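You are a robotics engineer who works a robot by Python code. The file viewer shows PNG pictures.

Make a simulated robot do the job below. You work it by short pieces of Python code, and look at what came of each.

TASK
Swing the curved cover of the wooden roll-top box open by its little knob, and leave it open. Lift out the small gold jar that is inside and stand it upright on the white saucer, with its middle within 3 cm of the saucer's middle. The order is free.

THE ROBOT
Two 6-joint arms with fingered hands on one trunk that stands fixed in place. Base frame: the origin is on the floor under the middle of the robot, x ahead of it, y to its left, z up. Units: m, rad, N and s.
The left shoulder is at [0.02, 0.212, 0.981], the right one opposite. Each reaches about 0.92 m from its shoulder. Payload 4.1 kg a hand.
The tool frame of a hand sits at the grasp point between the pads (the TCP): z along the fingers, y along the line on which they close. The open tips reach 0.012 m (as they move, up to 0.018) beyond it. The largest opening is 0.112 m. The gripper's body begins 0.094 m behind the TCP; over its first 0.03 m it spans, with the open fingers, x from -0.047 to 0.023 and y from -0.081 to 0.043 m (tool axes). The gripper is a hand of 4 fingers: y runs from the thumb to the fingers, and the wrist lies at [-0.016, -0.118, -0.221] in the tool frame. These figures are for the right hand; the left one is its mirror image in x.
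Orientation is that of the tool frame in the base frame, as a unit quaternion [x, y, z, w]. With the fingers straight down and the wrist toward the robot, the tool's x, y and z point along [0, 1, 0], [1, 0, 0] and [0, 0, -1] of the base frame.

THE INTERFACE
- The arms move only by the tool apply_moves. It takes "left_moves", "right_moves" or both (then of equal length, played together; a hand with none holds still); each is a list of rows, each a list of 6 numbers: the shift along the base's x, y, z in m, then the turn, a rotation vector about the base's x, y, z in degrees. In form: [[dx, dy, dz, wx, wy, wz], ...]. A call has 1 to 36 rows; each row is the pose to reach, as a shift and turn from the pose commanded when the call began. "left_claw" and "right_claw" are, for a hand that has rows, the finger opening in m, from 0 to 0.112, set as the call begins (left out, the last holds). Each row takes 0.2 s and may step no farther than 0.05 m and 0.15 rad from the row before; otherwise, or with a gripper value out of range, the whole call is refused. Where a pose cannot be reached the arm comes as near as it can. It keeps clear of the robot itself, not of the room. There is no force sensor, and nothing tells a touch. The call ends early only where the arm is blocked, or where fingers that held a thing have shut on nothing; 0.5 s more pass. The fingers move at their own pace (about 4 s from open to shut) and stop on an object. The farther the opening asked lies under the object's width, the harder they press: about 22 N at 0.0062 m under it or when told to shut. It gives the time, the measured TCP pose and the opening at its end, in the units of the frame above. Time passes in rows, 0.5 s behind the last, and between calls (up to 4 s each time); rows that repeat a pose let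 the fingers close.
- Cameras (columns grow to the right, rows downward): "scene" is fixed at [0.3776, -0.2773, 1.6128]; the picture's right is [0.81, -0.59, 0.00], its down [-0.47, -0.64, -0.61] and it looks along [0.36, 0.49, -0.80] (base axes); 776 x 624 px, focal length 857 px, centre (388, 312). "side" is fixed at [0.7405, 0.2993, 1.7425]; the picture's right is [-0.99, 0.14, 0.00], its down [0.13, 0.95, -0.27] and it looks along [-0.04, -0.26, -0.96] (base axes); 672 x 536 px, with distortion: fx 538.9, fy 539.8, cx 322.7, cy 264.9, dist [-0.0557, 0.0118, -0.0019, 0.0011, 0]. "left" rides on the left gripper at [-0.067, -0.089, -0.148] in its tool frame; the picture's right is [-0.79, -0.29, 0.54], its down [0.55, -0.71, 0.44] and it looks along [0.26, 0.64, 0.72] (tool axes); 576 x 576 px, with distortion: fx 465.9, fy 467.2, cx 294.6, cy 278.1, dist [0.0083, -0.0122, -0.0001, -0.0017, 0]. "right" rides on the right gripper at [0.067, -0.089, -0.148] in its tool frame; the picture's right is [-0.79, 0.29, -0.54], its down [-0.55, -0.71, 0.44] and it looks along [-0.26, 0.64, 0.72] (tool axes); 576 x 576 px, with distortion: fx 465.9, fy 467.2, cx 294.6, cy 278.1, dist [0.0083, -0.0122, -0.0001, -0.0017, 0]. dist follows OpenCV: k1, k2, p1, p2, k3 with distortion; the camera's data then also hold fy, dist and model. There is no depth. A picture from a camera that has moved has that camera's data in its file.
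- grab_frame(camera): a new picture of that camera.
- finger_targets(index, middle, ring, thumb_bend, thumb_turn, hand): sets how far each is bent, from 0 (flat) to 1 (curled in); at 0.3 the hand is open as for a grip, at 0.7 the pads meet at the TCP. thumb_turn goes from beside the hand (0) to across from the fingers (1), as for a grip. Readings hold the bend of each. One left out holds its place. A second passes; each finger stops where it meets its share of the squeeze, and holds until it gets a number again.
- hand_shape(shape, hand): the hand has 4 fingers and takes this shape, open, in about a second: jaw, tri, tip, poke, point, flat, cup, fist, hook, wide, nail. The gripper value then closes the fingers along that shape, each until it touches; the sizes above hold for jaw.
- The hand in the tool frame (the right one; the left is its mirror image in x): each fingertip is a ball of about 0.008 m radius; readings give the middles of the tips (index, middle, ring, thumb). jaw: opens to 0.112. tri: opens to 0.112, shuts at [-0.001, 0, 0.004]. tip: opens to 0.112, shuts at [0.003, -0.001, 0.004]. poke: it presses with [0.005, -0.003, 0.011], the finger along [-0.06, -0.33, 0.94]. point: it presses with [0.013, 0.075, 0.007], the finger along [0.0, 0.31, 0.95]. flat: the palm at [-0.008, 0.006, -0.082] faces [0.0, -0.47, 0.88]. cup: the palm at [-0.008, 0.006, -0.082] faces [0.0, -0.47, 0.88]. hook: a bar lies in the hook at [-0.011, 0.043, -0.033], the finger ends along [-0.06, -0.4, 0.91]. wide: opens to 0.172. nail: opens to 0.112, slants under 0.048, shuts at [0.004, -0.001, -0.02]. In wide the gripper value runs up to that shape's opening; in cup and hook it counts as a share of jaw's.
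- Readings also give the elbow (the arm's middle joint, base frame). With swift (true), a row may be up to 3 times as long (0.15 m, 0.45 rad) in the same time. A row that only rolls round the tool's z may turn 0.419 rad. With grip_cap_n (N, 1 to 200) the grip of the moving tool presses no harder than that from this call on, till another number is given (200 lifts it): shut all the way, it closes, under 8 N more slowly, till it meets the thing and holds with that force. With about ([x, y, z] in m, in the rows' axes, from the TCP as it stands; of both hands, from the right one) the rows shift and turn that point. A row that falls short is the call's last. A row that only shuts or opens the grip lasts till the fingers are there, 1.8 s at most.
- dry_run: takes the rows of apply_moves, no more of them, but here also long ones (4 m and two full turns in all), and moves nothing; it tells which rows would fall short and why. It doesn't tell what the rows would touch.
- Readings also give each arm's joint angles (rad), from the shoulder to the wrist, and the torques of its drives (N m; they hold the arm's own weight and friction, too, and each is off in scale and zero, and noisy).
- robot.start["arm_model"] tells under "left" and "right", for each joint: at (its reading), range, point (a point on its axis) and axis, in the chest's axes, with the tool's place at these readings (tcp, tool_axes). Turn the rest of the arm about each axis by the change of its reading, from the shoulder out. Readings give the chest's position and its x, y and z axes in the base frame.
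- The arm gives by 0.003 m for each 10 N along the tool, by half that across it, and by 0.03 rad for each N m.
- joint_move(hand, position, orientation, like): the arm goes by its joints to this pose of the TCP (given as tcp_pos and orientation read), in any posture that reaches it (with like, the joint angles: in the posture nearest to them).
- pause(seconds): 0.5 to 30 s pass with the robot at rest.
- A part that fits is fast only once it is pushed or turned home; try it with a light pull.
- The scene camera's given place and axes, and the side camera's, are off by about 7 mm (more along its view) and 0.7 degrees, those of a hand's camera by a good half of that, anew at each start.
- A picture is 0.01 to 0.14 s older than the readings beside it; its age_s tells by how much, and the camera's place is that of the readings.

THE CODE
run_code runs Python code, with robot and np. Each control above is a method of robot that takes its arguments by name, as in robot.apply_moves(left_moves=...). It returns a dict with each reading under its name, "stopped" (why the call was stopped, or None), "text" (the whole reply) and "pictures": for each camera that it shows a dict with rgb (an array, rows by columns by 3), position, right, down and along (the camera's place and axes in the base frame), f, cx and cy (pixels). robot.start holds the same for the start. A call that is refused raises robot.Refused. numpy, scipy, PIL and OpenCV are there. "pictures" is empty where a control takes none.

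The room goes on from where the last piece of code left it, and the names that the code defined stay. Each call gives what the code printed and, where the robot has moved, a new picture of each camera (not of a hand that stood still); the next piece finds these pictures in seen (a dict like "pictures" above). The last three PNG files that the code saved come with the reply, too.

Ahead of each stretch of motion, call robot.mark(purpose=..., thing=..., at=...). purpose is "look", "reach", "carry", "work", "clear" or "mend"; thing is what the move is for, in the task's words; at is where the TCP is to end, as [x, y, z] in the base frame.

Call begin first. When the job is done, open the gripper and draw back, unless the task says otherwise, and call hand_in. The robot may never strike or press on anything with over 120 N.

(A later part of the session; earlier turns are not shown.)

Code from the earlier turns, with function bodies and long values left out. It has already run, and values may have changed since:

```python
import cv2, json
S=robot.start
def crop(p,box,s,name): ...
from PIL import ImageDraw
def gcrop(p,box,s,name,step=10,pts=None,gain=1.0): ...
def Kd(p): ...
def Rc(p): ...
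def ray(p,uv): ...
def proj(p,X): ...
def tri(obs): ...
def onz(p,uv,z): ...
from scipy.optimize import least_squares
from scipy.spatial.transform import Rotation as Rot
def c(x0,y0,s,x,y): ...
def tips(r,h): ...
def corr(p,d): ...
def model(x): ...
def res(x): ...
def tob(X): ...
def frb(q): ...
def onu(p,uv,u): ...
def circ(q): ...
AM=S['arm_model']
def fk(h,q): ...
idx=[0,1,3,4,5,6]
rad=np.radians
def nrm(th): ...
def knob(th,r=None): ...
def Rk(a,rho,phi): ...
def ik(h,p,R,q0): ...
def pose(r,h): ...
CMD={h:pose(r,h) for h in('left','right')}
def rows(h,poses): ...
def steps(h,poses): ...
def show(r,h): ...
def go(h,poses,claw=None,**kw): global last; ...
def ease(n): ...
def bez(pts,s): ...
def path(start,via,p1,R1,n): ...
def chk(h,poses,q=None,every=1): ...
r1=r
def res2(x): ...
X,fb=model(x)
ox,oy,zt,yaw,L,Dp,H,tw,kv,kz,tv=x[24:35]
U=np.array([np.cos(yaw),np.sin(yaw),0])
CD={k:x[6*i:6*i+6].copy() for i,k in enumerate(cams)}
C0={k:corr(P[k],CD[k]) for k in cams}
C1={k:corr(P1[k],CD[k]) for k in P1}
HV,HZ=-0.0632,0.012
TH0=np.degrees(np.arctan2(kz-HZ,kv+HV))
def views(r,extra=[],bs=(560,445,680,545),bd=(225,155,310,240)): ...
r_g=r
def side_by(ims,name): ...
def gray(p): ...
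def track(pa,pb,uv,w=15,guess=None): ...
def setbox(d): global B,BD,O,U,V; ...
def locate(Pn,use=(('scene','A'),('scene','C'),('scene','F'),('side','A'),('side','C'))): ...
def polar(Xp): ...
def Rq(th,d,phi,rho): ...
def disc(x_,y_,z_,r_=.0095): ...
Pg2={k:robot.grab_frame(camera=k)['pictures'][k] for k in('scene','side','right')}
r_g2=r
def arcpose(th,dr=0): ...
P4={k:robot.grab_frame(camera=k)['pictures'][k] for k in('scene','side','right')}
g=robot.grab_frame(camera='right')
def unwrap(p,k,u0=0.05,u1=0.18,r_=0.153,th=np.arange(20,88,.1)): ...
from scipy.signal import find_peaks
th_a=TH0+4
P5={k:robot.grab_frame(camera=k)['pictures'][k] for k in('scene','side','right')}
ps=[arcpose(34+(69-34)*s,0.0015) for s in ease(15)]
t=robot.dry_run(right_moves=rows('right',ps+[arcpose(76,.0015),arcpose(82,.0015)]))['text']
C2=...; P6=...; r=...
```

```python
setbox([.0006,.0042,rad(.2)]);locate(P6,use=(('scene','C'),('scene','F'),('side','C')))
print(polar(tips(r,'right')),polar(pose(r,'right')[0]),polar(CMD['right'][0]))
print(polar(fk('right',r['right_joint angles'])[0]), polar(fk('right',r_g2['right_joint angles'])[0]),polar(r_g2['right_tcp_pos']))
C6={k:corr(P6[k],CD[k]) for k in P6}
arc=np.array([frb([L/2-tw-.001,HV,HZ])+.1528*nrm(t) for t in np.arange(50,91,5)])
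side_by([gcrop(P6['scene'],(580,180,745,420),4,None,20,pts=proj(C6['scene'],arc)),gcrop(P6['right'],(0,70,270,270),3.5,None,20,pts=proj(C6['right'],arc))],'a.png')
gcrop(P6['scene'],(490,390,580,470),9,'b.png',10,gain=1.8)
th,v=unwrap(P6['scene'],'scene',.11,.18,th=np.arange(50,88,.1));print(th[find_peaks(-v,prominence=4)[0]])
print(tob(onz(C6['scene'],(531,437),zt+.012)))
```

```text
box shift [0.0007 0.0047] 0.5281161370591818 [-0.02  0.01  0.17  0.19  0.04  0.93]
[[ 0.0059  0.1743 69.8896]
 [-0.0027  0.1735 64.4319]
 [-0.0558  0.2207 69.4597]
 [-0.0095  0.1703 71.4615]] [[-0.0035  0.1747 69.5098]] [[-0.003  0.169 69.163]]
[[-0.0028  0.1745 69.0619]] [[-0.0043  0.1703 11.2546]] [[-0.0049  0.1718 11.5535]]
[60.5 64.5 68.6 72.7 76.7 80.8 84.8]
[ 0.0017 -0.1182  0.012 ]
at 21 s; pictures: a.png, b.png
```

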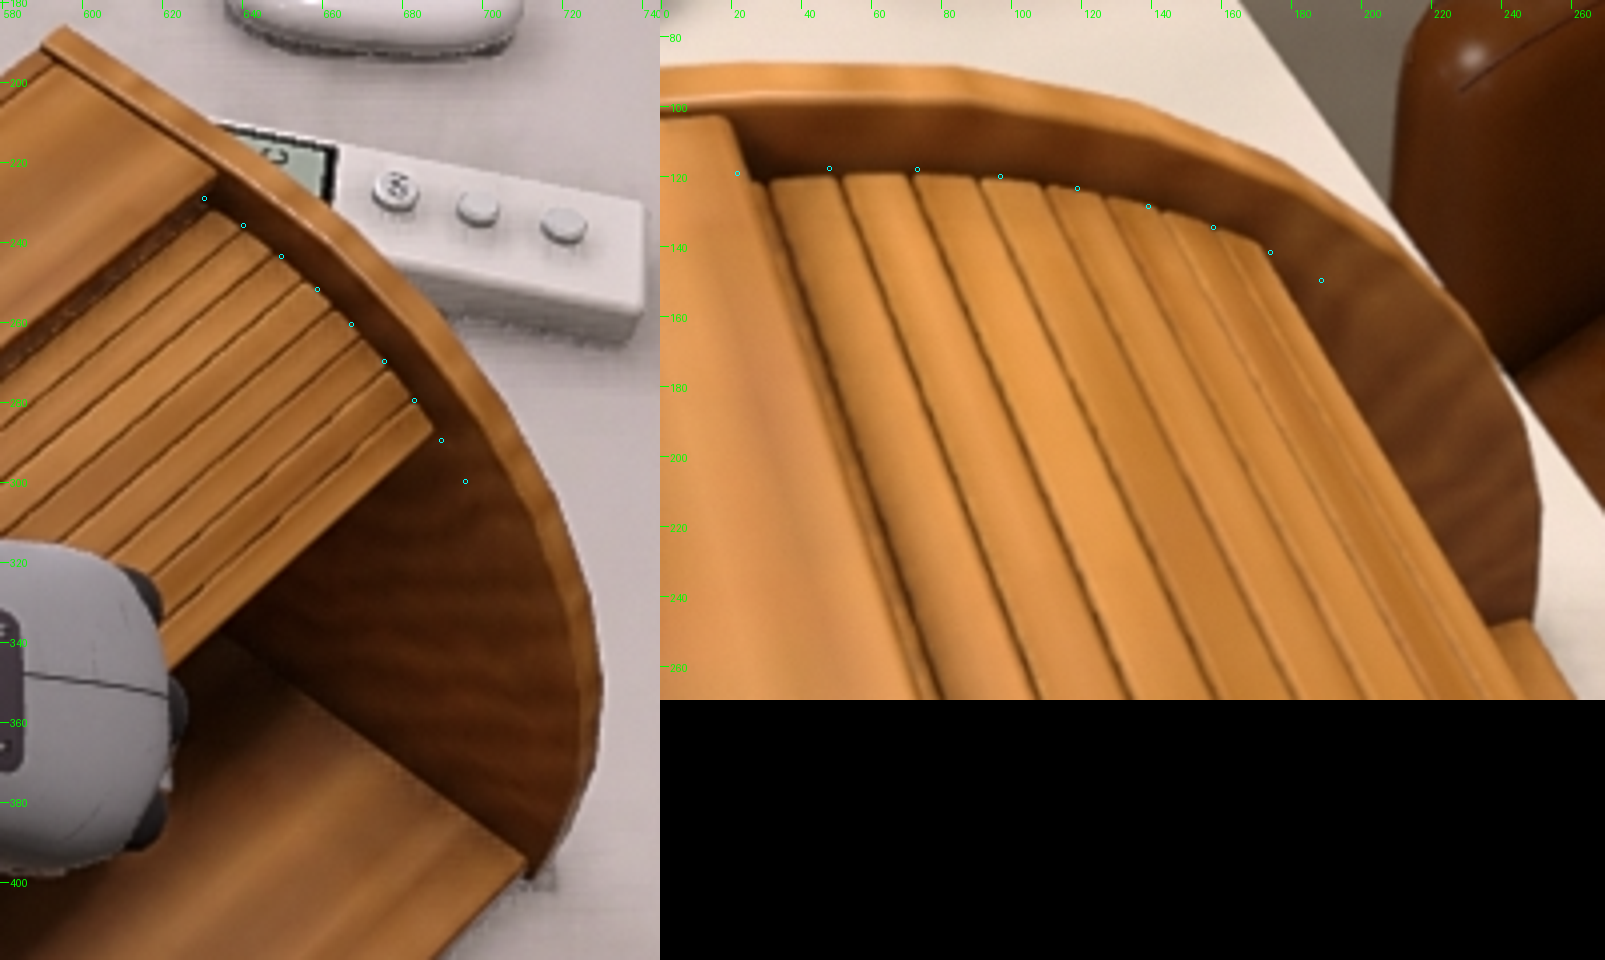

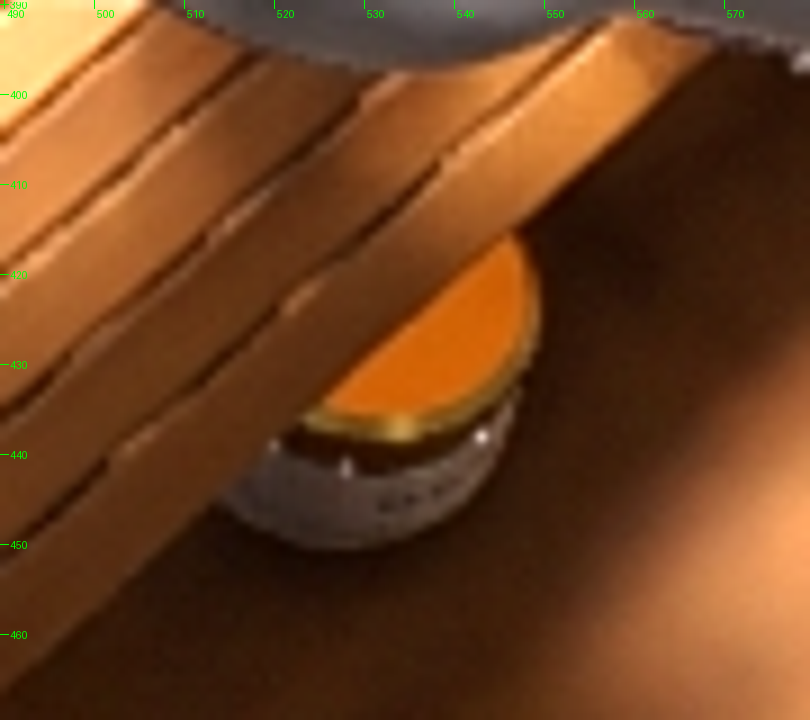

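```python
def axes(h,q):
    m=AM[h];R=np.eye(3);out=[]
    for i in range(7):
        a=np.array(m['axis'][i]);out.append(R@a)
        if np.linalg.norm(a)>.5:R=R@Rot.from_rotvec(a/np.linalg.norm(a)*(q[i]-m['at'][i])).as_matrix()
    return np.array(out)
def JT(h,q,p,n=7):
    a=axes(h,q);pts=fk(h,q)[2];J=np.cross(a,p-pts);J[n:]=0;return J[idx]
def reg(h,q):
    p,R,pts=fk(h,q)
    cols=[JT(h,q,pts[3],2)[:,2],JT(h,q,pts[4],4)[:,2],JT(h,q,pts[5],4)[:,2]]+[(JT(h,q,pts[5]+R[:,k])-JT(h,q,pts[5]))[:,2] for k in range(3)]
    return np.array(cols).T
data=[([0.047,1.311,0,0.571,.517,.66,.66],[-9.53,-23.99,-6.09,0.1,-0.46,0.09]),([-0.003,1.222,0,.682,.703,.506,-.213],[-9.46,-23.5,-6.11,0.05,-0.37,0.11]),([0.164,1.248,0,.698,1.131,.635,-.504],[-9.11,-23.38,-5.74,0.71,0.28,0.03]),([-0.445,.241,0,1.965,-.949,.648,.995],[-4.75,-9.5,-6.65,-1.16,-0.46,0.13])]
Wt=1/np.array([.3,.3,.15,.05,.05,.03])
A=np.vstack([np.c_[reg('right',q),np.eye(6)]*Wt[:,None] for q,_ in data]+[np.c_[np.zeros((6,6)),np.diag(Wt*.7)]]);b=np.concatenate([np.array(t)*Wt for _,t in data]+[np.zeros(6)])
gp=np.linalg.lstsq(A,b,rcond=None)[0];print(gp,np.abs(A@gp-b).max())
def force(q,tau,h='right'):
    d=np.array(tau)[idx]-np.c_[reg(h,q),np.eye(6)]@gp;J=JT(h,q,fk(h,q)[0])
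    return np.linalg.lstsq(J*Wt[:,None],d*Wt,rcond=None)[0]
for th,q,tau in((11,r_g['right_joint angles'],r_g['right_joint torques']),(11,r_g2['right_joint angles'],r_g2['right_joint torques']),(13.5,[-0.002,1.297,0.0,0.621,0.412,0.592,0.721],[-12.93,-24.49,-0.27,-6.48,0.35,-0.47,0.14]),(32.5,[-0.162,1.14,0.0,0.922,-0.281,0.419,1.237],[-12.43,-22.19,-0.42,-6.3,-0.58,-1.28,0.17]),(66.5,r['right_joint angles'],r['right_joint torques'])):
    F=force(q,tau);print(th,'on the knob: along u %.1f, tangent %.1f, outward %.1f'%(F@U,F@nrm(th+90),F@nrm(th)))
```

```text
[ 41.2825 -14.0139  25.1626  -0.0841   1.1263   1.3221  -0.5303   0.3733
  -0.043   -0.3977   0.0627   0.1563] 5.567427732337739
11 on the knob: along u 5.2, tangent -0.3, outward -2.8
11 on the knob: along u 0.1, tangent -0.7, outward -3.7
13.5 on the knob: along u 0.2, tangent 2.1, outward -1.8
32.5 on the knob: along u 1.4, tangent 1.2, outward -2.2
66.5 on the knob: along u 3.9, tangent 0.8, outward -7.8
at 21 s; pictures: none, as the robot has not moved
```

```python
for th in(78,80,82):
    p,R=arcpose(th,.0025)
    D=np.vstack([disc(.01,-.026,-.019),disc(-.01,-.026,-.019),disc(0,-.0145,.0035,.0095),disc(.005,-.0145,.0035,.008)])
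    q=tob(p+D@R.T);dd=np.hypot(np.maximum(-tv-q[:,1],0),np.maximum(q[:,2]-H,0));print(th,dd.min(),q[dd.argmin()])
r=go('right',[arcpose(69+(76-69)*s,0.0022) for s in (0.02,.12,.3,.55,.8,1)],claw=0.012)
if r['stopped']:CMD['right']=pose(r,'right')
def status(th):
    global C2,Pn
    C2=views(r,[knob(th)]);Pn={k:robot.grab_frame(camera=k)['pictures'][k] for k in('scene','side','right')};locate(Pn,use=(('scene','C'),('scene','F'),('side','C')))
    print(polar(tips(r,'right')));F=force(r['right_joint angles'],r['right_joint torques']);print('u %.1f, tangent %.1f, outward %.1f'%(F@U,F@nrm(th+90),F@nrm(th)))
    t_,v=unwrap(Pn['scene'],'scene',.13,.19,th=np.arange(50,88,.1));print(t_[find_peaks(-v,prominence=4)[0]],'edge',t_[np.argmax(v>(v[:20].mean()+np.median(v[-150:]))/2)])
status(75)
```

```text
78 0.013042484867406882 [-0.0214 -0.0703  0.1881]
80 0.008909768703711782 [-0.0132 -0.0721  0.1734]
82 0.0032285065184468192 [-0.0132 -0.0665  0.1737]
t 23.1 stopped None tcp [0.784  0.019  0.9274] err [ 0.0006 -0.0001  0.0028] rot err [-0.0582 -0.2064 -0.1859] w 0.0114
 tips [[0.0066, 0.0076, 0.003], [-0.0106, 0.0131, 0.0038], [-0.0267, -0.0235, -0.0599], [-0.0001, -0.0117, 0.0027]] [0.71, 0.66, 1.0, 0.66, 1.0]
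 q [-0.469, 1.241, 0.0, 0.794, -1.145, 0.86, 1.765] tau [-8.9, -20.5, -0.59, -5.44, -1.01, -0.34, 0.09]
box shift [0.0007 0.0047] 0.586508622593755 [0.01 0.06 0.12 0.14 0.03 1.  ]
[[ 0.0089  0.1726 76.4171]
 [ 0.0021  0.1712 70.8593]
 [-0.0541  0.218  76.0905]
 [-0.009   0.1667 79.0569]]
u 1.2, tangent 0.2, outward -3.5
[62.5 67.7 71.7 75.7 79.8 83.8] edge 63.60000000000019
at 23 s; pictures: scene, right, side, a.png, b.png, c.png
```

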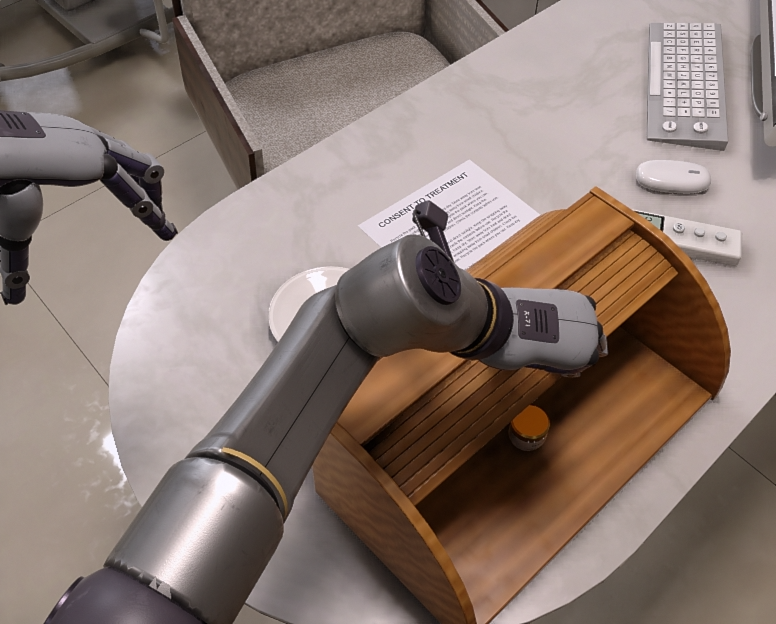

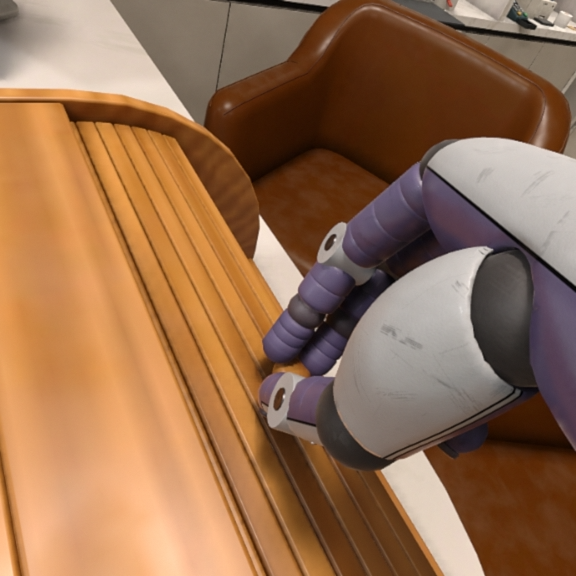

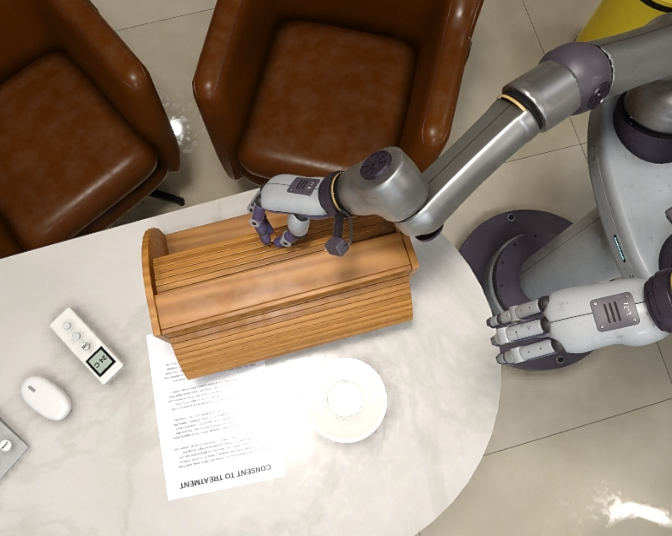

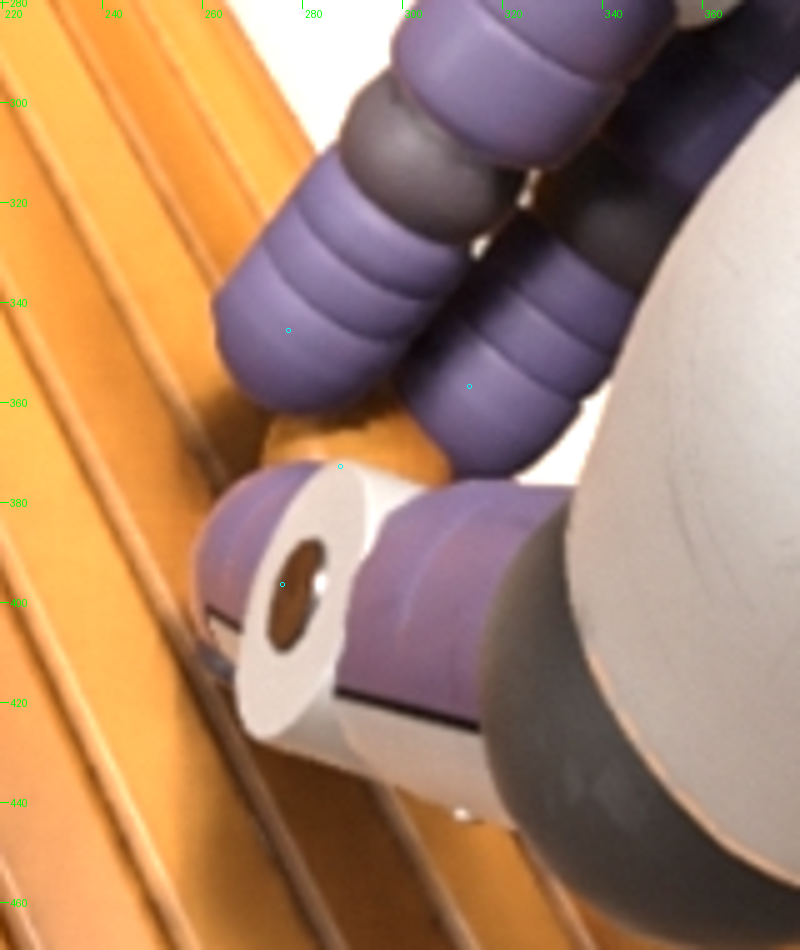

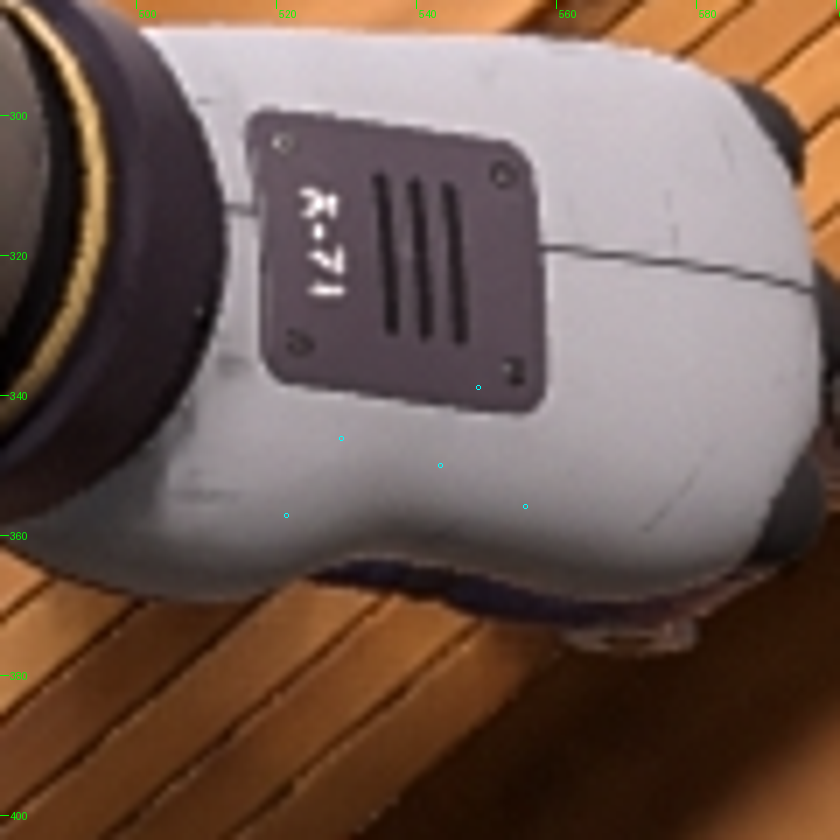

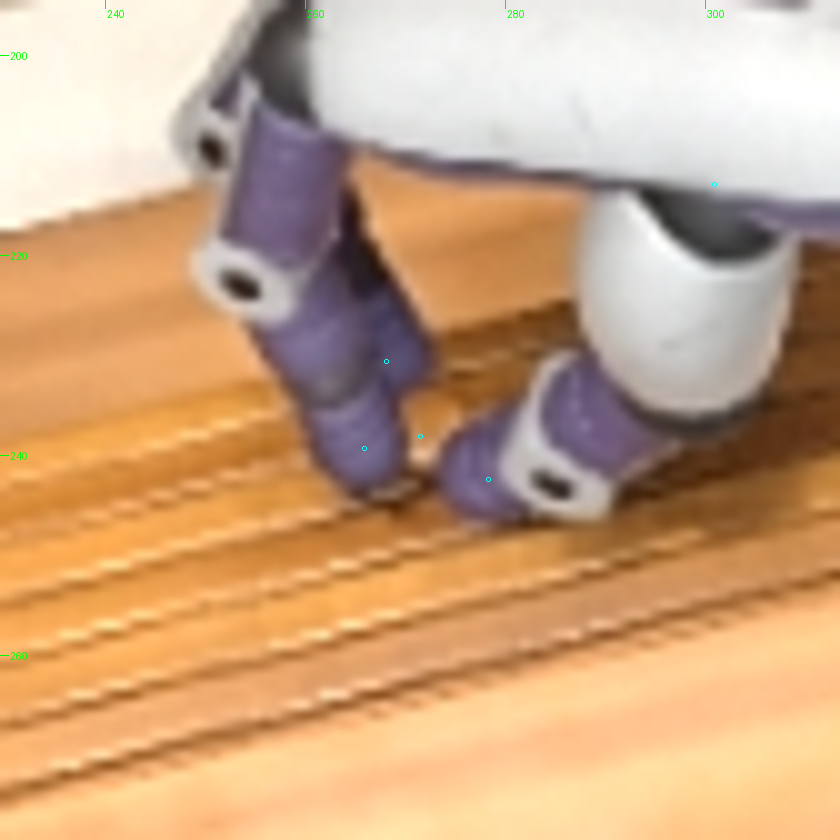

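```python
r=go('right',[arcpose(76+(82.5-76)*s,0.0026) for s in ease(5)])
if r['stopped']:CMD['right']=pose(r,'right')
status(80.5)
```

```text
t 24.5 stopped None tcp [0.7822 0.0358 0.9313] err [ 0.0012 -0.0019  0.0028] rot err [-0.0596 -0.0878 -0.1271] w 0.0124
 tips [[0.0066, 0.0076, 0.003], [-0.0106, 0.0131, 0.0038], [-0.0267, -0.0235, -0.0599], [0.0002, -0.0111, 0.0026]] [0.71, 0.67, 1.0, 0.65, 1.0]
 q [-0.513, 1.339, 0.0, 0.618, -1.148, 0.967, 1.674] tau [-12.81, -19.82, -0.44, -5.25, -0.62, -1.23, 0.23]
box shift [0.0006 0.0049] 0.5617920795432285 [0.08 0.16 0.05 0.06 0.05 1.06]
[[ 0.0095  0.1734 82.0965]
 [ 0.0027  0.1717 76.5617]
 [-0.0536  0.2187 81.5772]
 [-0.0079  0.1678 84.6771]]
u 0.3, tangent 5.5, outward -3.8
[67.6 72.8 76.8 80.8 85. ] edge 68.80000000000027
at 25 s; pictures: scene, right, side, a.png, b.png, c.png
```

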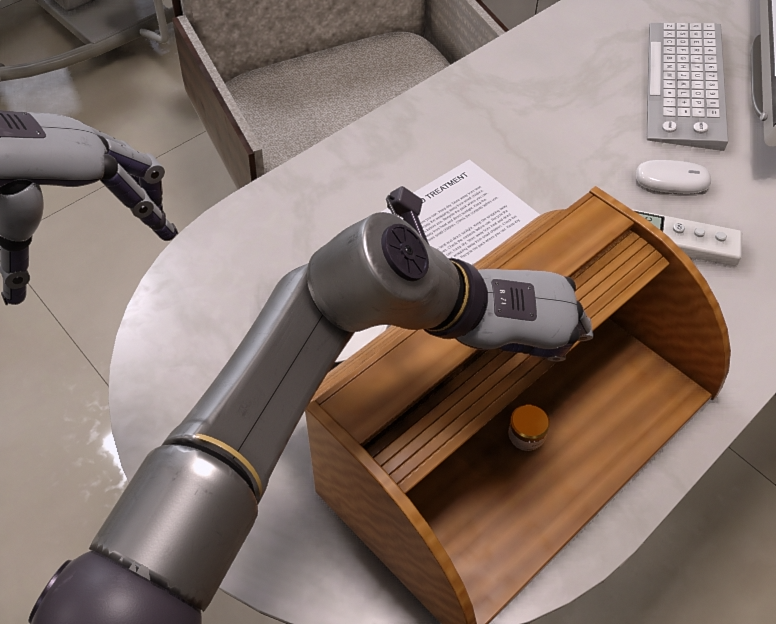

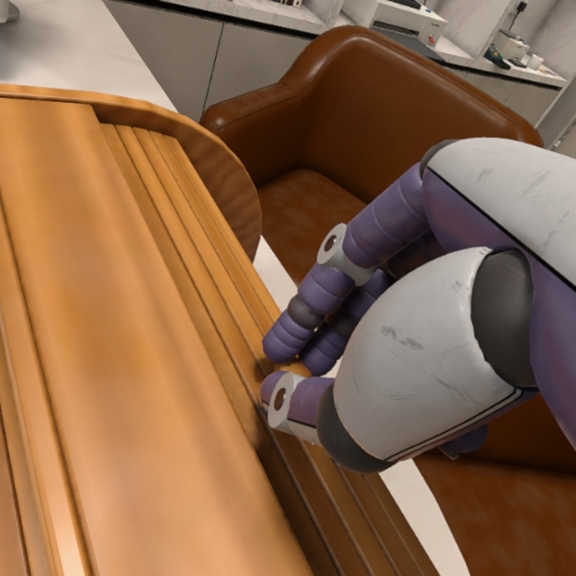

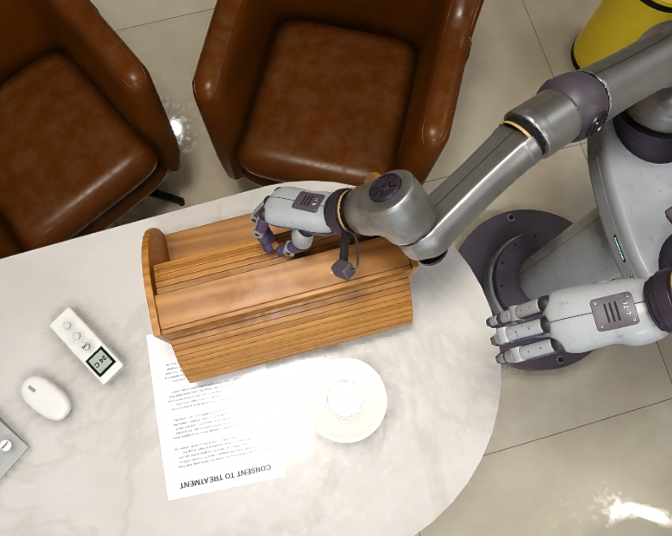

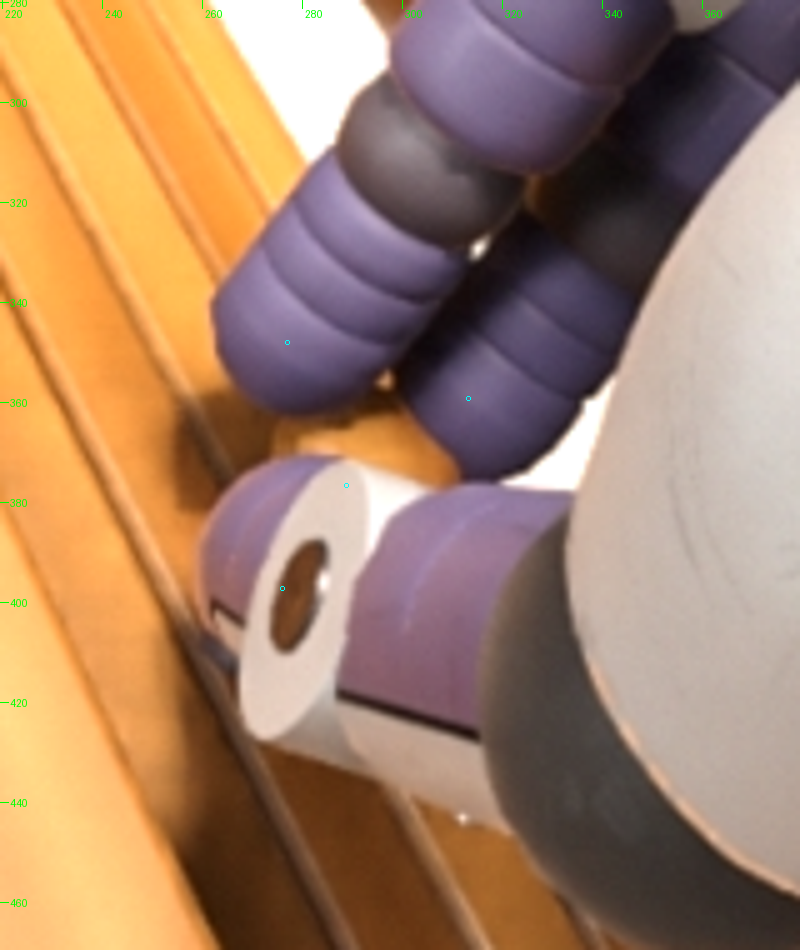

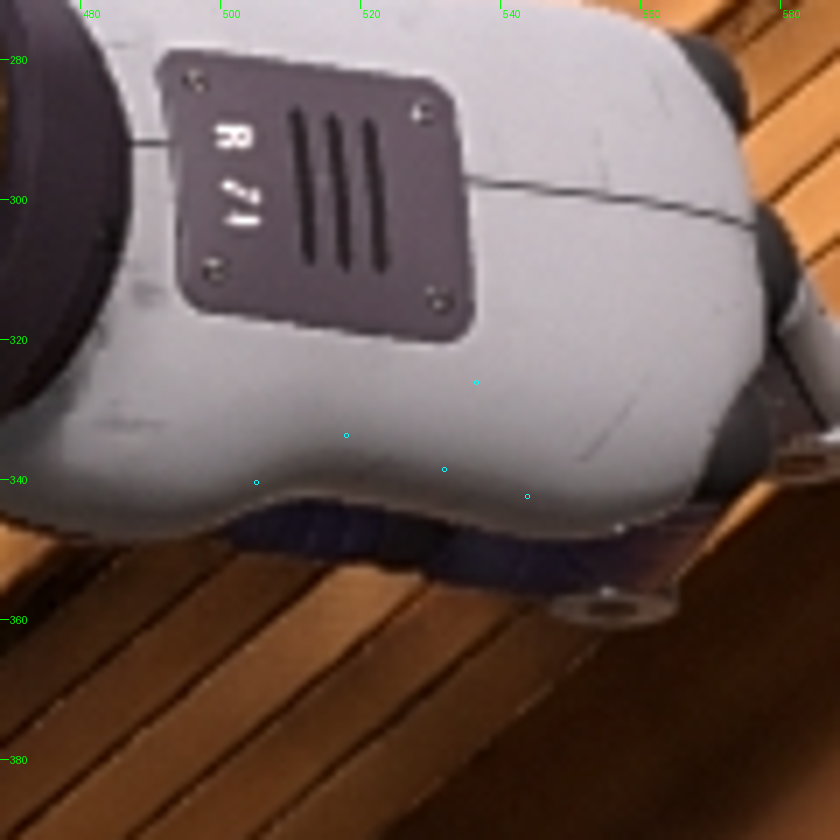

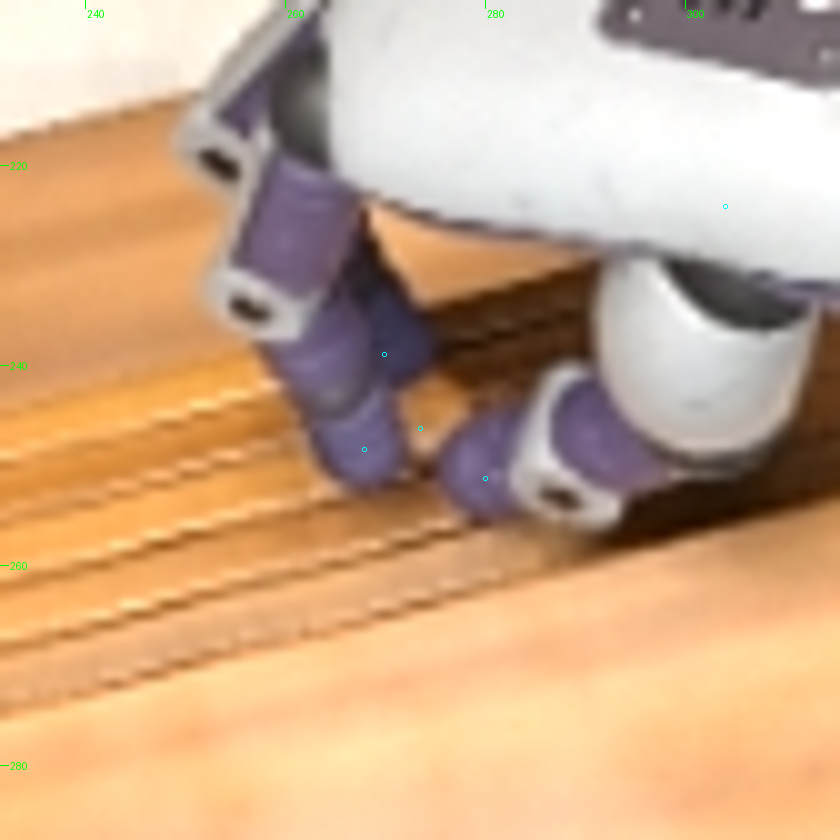

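```python
P7=Pn;C7={k:corr(P7[k],CD[k]) for k in P7}
fr=[robot.grab_frame(camera='scene')['pictures']['scene']['rgb'].astype(float) for _ in range(4)]
pa=dict(P7['scene']);pa['rgb']=255*(np.mean(fr,0)/255)**.6
gcrop(pa,(498,394,562,460),14,'a.png',10)
gcrop(pa,(600,290,740,420),7,'b.png',10)
gcrop(C0['side'],(295,350,395,450),9,'c.png',10,gain=.9)
```

```text
at 25 s; pictures: a.png, b.png, c.png
```

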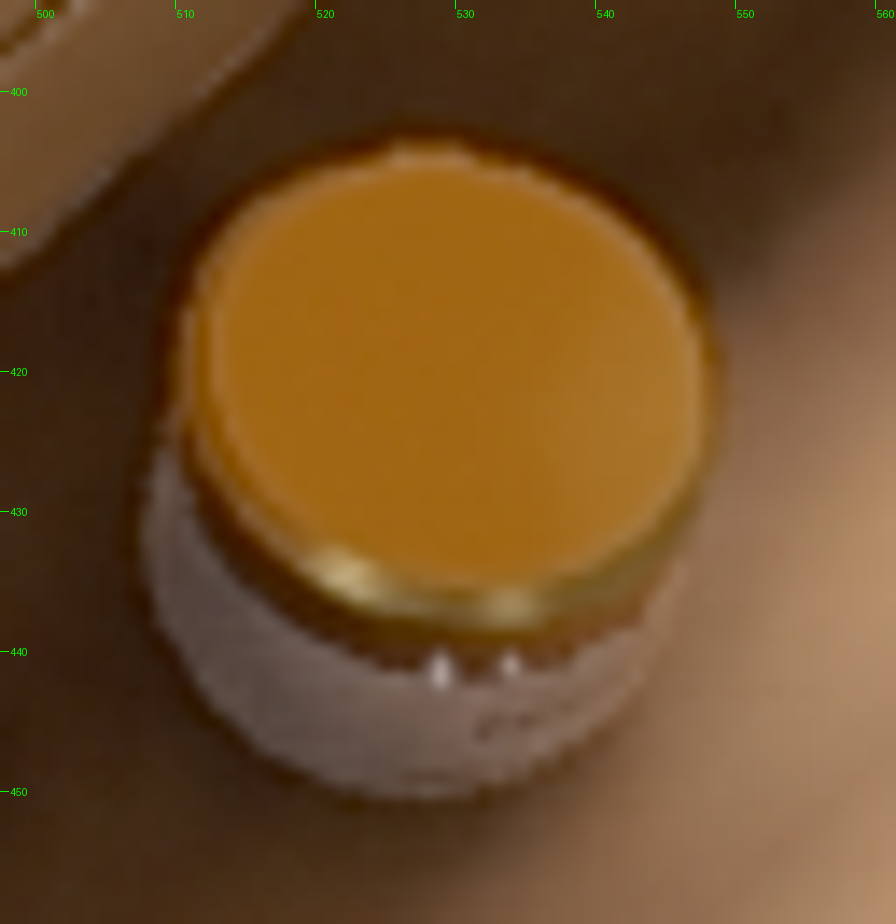

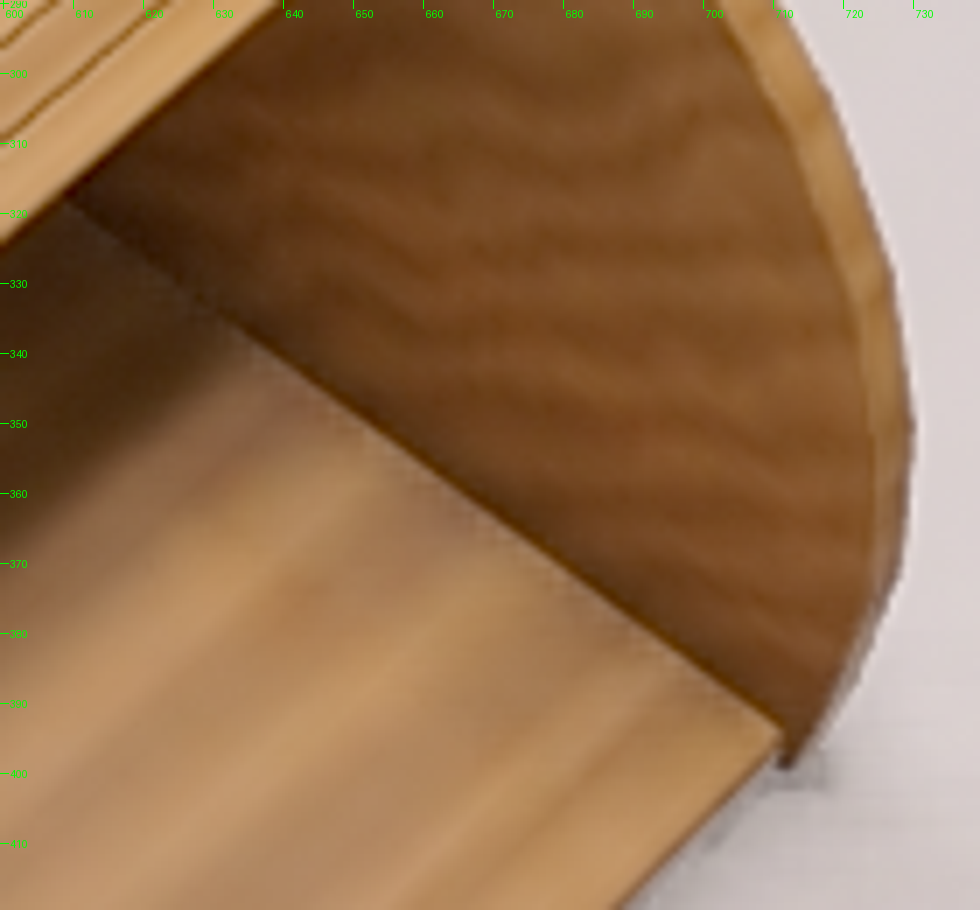

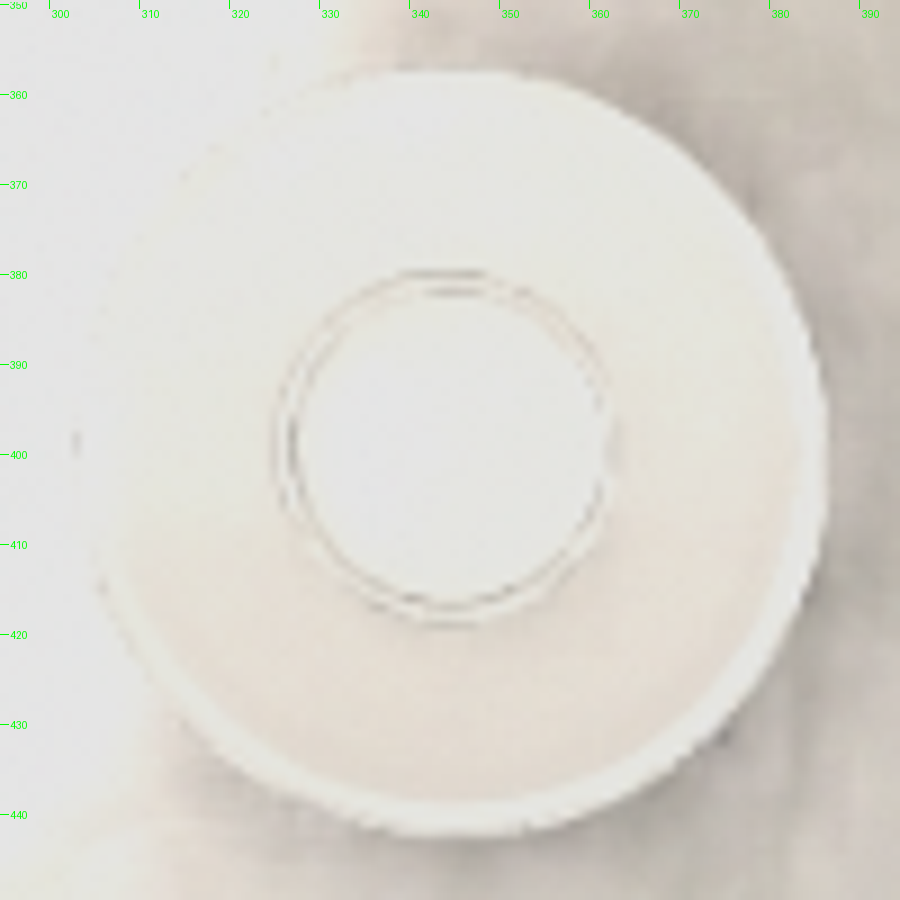

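```python
print([onu(C7['scene'],c(600,290,7,*a),L/2-tw) for a in[(785,733),(785,770),(430,466),(250,335)]])
zf=0.011
bot=[(142,540),(160,625),(210,705),(300,773),(420,800),(540,773),(630,700),(675,610)]
top=[(430,148),(300,180),(215,255),(185,350),(205,460),(300,570),(460,622),(600,592),(690,500),(718,390),(690,280),(600,195)]
def fitc(p,uv,z):
    q=np.array([onz(p,a,z) for a in uv]);s=least_squares(lambda a:np.hypot(q[:,0]-a[0],q[:,1]-a[1])-a[2],[*q[:,:2].mean(0),.02]);return np.r_[s.x[:2],z],s.x[2],np.abs(s.fun).max()
b_=fitc(C7['scene'],[c(498,394,14,*a) for a in bot],zt+zf+.002);print(b_,tob(b_[0]))
for h_ in(.025,.03,.035,.04):
    t_=fitc(C7['scene'],[c(498,394,14,*a) for a in top],zt+zf+h_);print(h_,t_,tob(t_[0]))
rim_s=[(36,265),(100,120),(280,64),(450,120),(519,255),(455,390),(275,452),(100,395)]
rim_d=[(450,68),(690,165),(828,450),(725,715),(450,838),(180,722),(75,450)]
for z_ in(.76,.765,.77):print(fitc(C0['scene'],[c(260,250,4,*a) for a in rim_s],z_),fitc(C0['side'],[c(295,350,9,*a) for a in rim_d],z_))
print(X['sau'],tob(X['sau']))
```

```text
[array([ 0.2021, -0.2251,  0.0081]), array([ 0.2021, -0.2281, -0.0001]), array([ 0.2021, -0.1525,  0.0098]), array([ 0.2021, -0.1143,  0.0097])]
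(array([0.7872, 0.0106, 0.7609]), np.float64(0.0212430273361722), np.float64(0.00044825303541640507)) [ 0.0006 -0.1124  0.013 ]
0.025 (array([0.79  , 0.0129, 0.7839]), np.float64(0.021387711412505995), np.float64(0.000729797723216883)) [ 0.0037 -0.1105  0.036 ]
0.03 (array([0.7875, 0.0112, 0.7889]), np.float64(0.02125840318584679), np.float64(0.0007253854307066668)) [ 0.001  -0.1119  0.041 ]
0.035 (array([0.785 , 0.0094, 0.7939]), np.float64(0.021129094959187363), np.float64(0.0007209731381830516)) [-0.0018 -0.1134  0.046 ]
0.04 (array([0.7825, 0.0076, 0.7989]), np.float64(0.020999786732530053), np.float64(0.0007165608457180665)) [-0.0045 -0.1148  0.051 ]
(array([0.7011, 0.2851, 0.76  ]), np.float64(0.07619046712692533), np.float64(0.0022623153975370736)) (array([0.6993, 0.2803, 0.76  ]), np.float64(0.07464932681332355), np.float64(0.0006129781767262726))
(array([0.6992, 0.2818, 0.765 ]), np.float64(0.0757427625370096), np.float64(0.0022490217522191797)) (array([0.6995, 0.2804, 0.765 ]), np.float64(0.07427177996425477), np.float64(0.0006098779748225924))
(array([0.6973, 0.2785, 0.77  ]), np.float64(0.07529505794709526), np.float64(0.0022357281068812462)) (array([0.6997, 0.2805, 0.77  ]), np.float64(0.07389423311513775), np.float64(0.0006067777729840268))
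[0.6986 0.2793 0.7517] [-0.0517  0.1656  0.0038]
at 25 s; pictures: none, as the robot has not moved
```

```python
def caps(a,b,ra,rb=None,n=6):
    a=np.array(a,float);b=np.array(b,float);rb=ra if rb is None else rb
    return [np.r_[a+(b-a)*s,ra+(rb-ra)*s] for s in np.linspace(0,1,n)]
def handspheres(w):
    y=w/2+.008;s=[]
    for x_,xk,py in((.009,.012,.031),(-.011,-.011,.037)):
        pip=[xk,py+.4*y,-.04];s+=caps([x_,y,.004],pip,.0085,.012,5)+caps(pip,[xk,.028,-.083],.012,.012,4)
    s+=caps([-.034,.028,-.083],[-.034,.028,-.042],.012,.0135,4)+caps([-.034,.028,-.042],[-.027,-.022,-.042],.011,.009,5)
    ip=[0,-.013-.85*y,-.019];s+=caps([0,-y,.003],ip,.009,.012,3)+caps(ip,[0,-.027-.5*y,-.048],.012,.012,3)+caps([0,-.027-.5*y,-.055],[0,-.033,-.09],.016,.016,3)
    for x_ in(-.036,-.013,.011):s+=caps([x_,.024,-.09],[x_,-.042,-.125],.017,.018,6)
    s+=caps([-.016,-.062,-.146],[-.016,-.085,-.177],.036,.036,3)+caps([-.016,-.097,-.193],[-.016,-.118,-.221],.045,.047,3)
    s+=caps([.069,-.094,-.154],[.069,-.094,-.154],.02,n=1)+caps([.069,-.094,-.154],[.015,-.078,-.16],.009,n=5)
    return np.array(s)
def armspheres(q,w):
    p,R,pts=fk('right',q);a=axes('right',q);hs=handspheres(w)
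    out=list(np.c_[p+hs[:,:3]@R.T,hs[:,3]])
    Wc=pts[5];f=a[4];j=a[5]
    out+=caps(Wc+j*.052,Wc-f*.16+j*.015,.037,.037,7)+caps(Wc-f*.17,Wc-f*.22,.046,.046,3)+caps(pts[3],pts[3],.055,n=1)
    return np.array(out)
def overlay(Cc,sp,box,s):
    im=gcrop(Cc,box,s,None,50);d=ImageDraw.Draw(im)
    for v,uv in zip(sp,proj(Cc,sp[:,:3])):
        rr=v[3]*Cc['f']/((v[:3]-Cc['position'])@Cc['along'])*s;X_=(uv[0]-box[0])*s;Y_=(uv[1]-box[1])*s
        d.ellipse([X_-rr,Y_-rr,X_+rr,Y_+rr],outline=(0,255,255))
    return im
sp=armspheres(r['right_joint angles'],.008)
side_by([overlay(C7['scene'],sp,(20,170,620,624),1.6),overlay(C7['side'],sp,(230,30,640,300),2.2)],'a.png')
sp=armspheres([-0.162,1.14,0.0,0.922,-0.281,0.419,1.237],.008)
side_by([overlay(corr(P5['scene'],CD['scene']),sp,(340,380,740,624),2),overlay(corr(P5['side'],CD['side']),sp,(220,0,640,230),2.2)],'b.png')
sp=armspheres(S['right_joint angles'],.112)
side_by([overlay(C0['scene'],sp,(40,440,600,624),1.6),overlay(C1['side'],armspheres(r1['right_joint angles'],.03),(220,0,560,200),2.6)],'c.png')
```

```text
at 25 s; pictures: a.png, b.png, c.png
```

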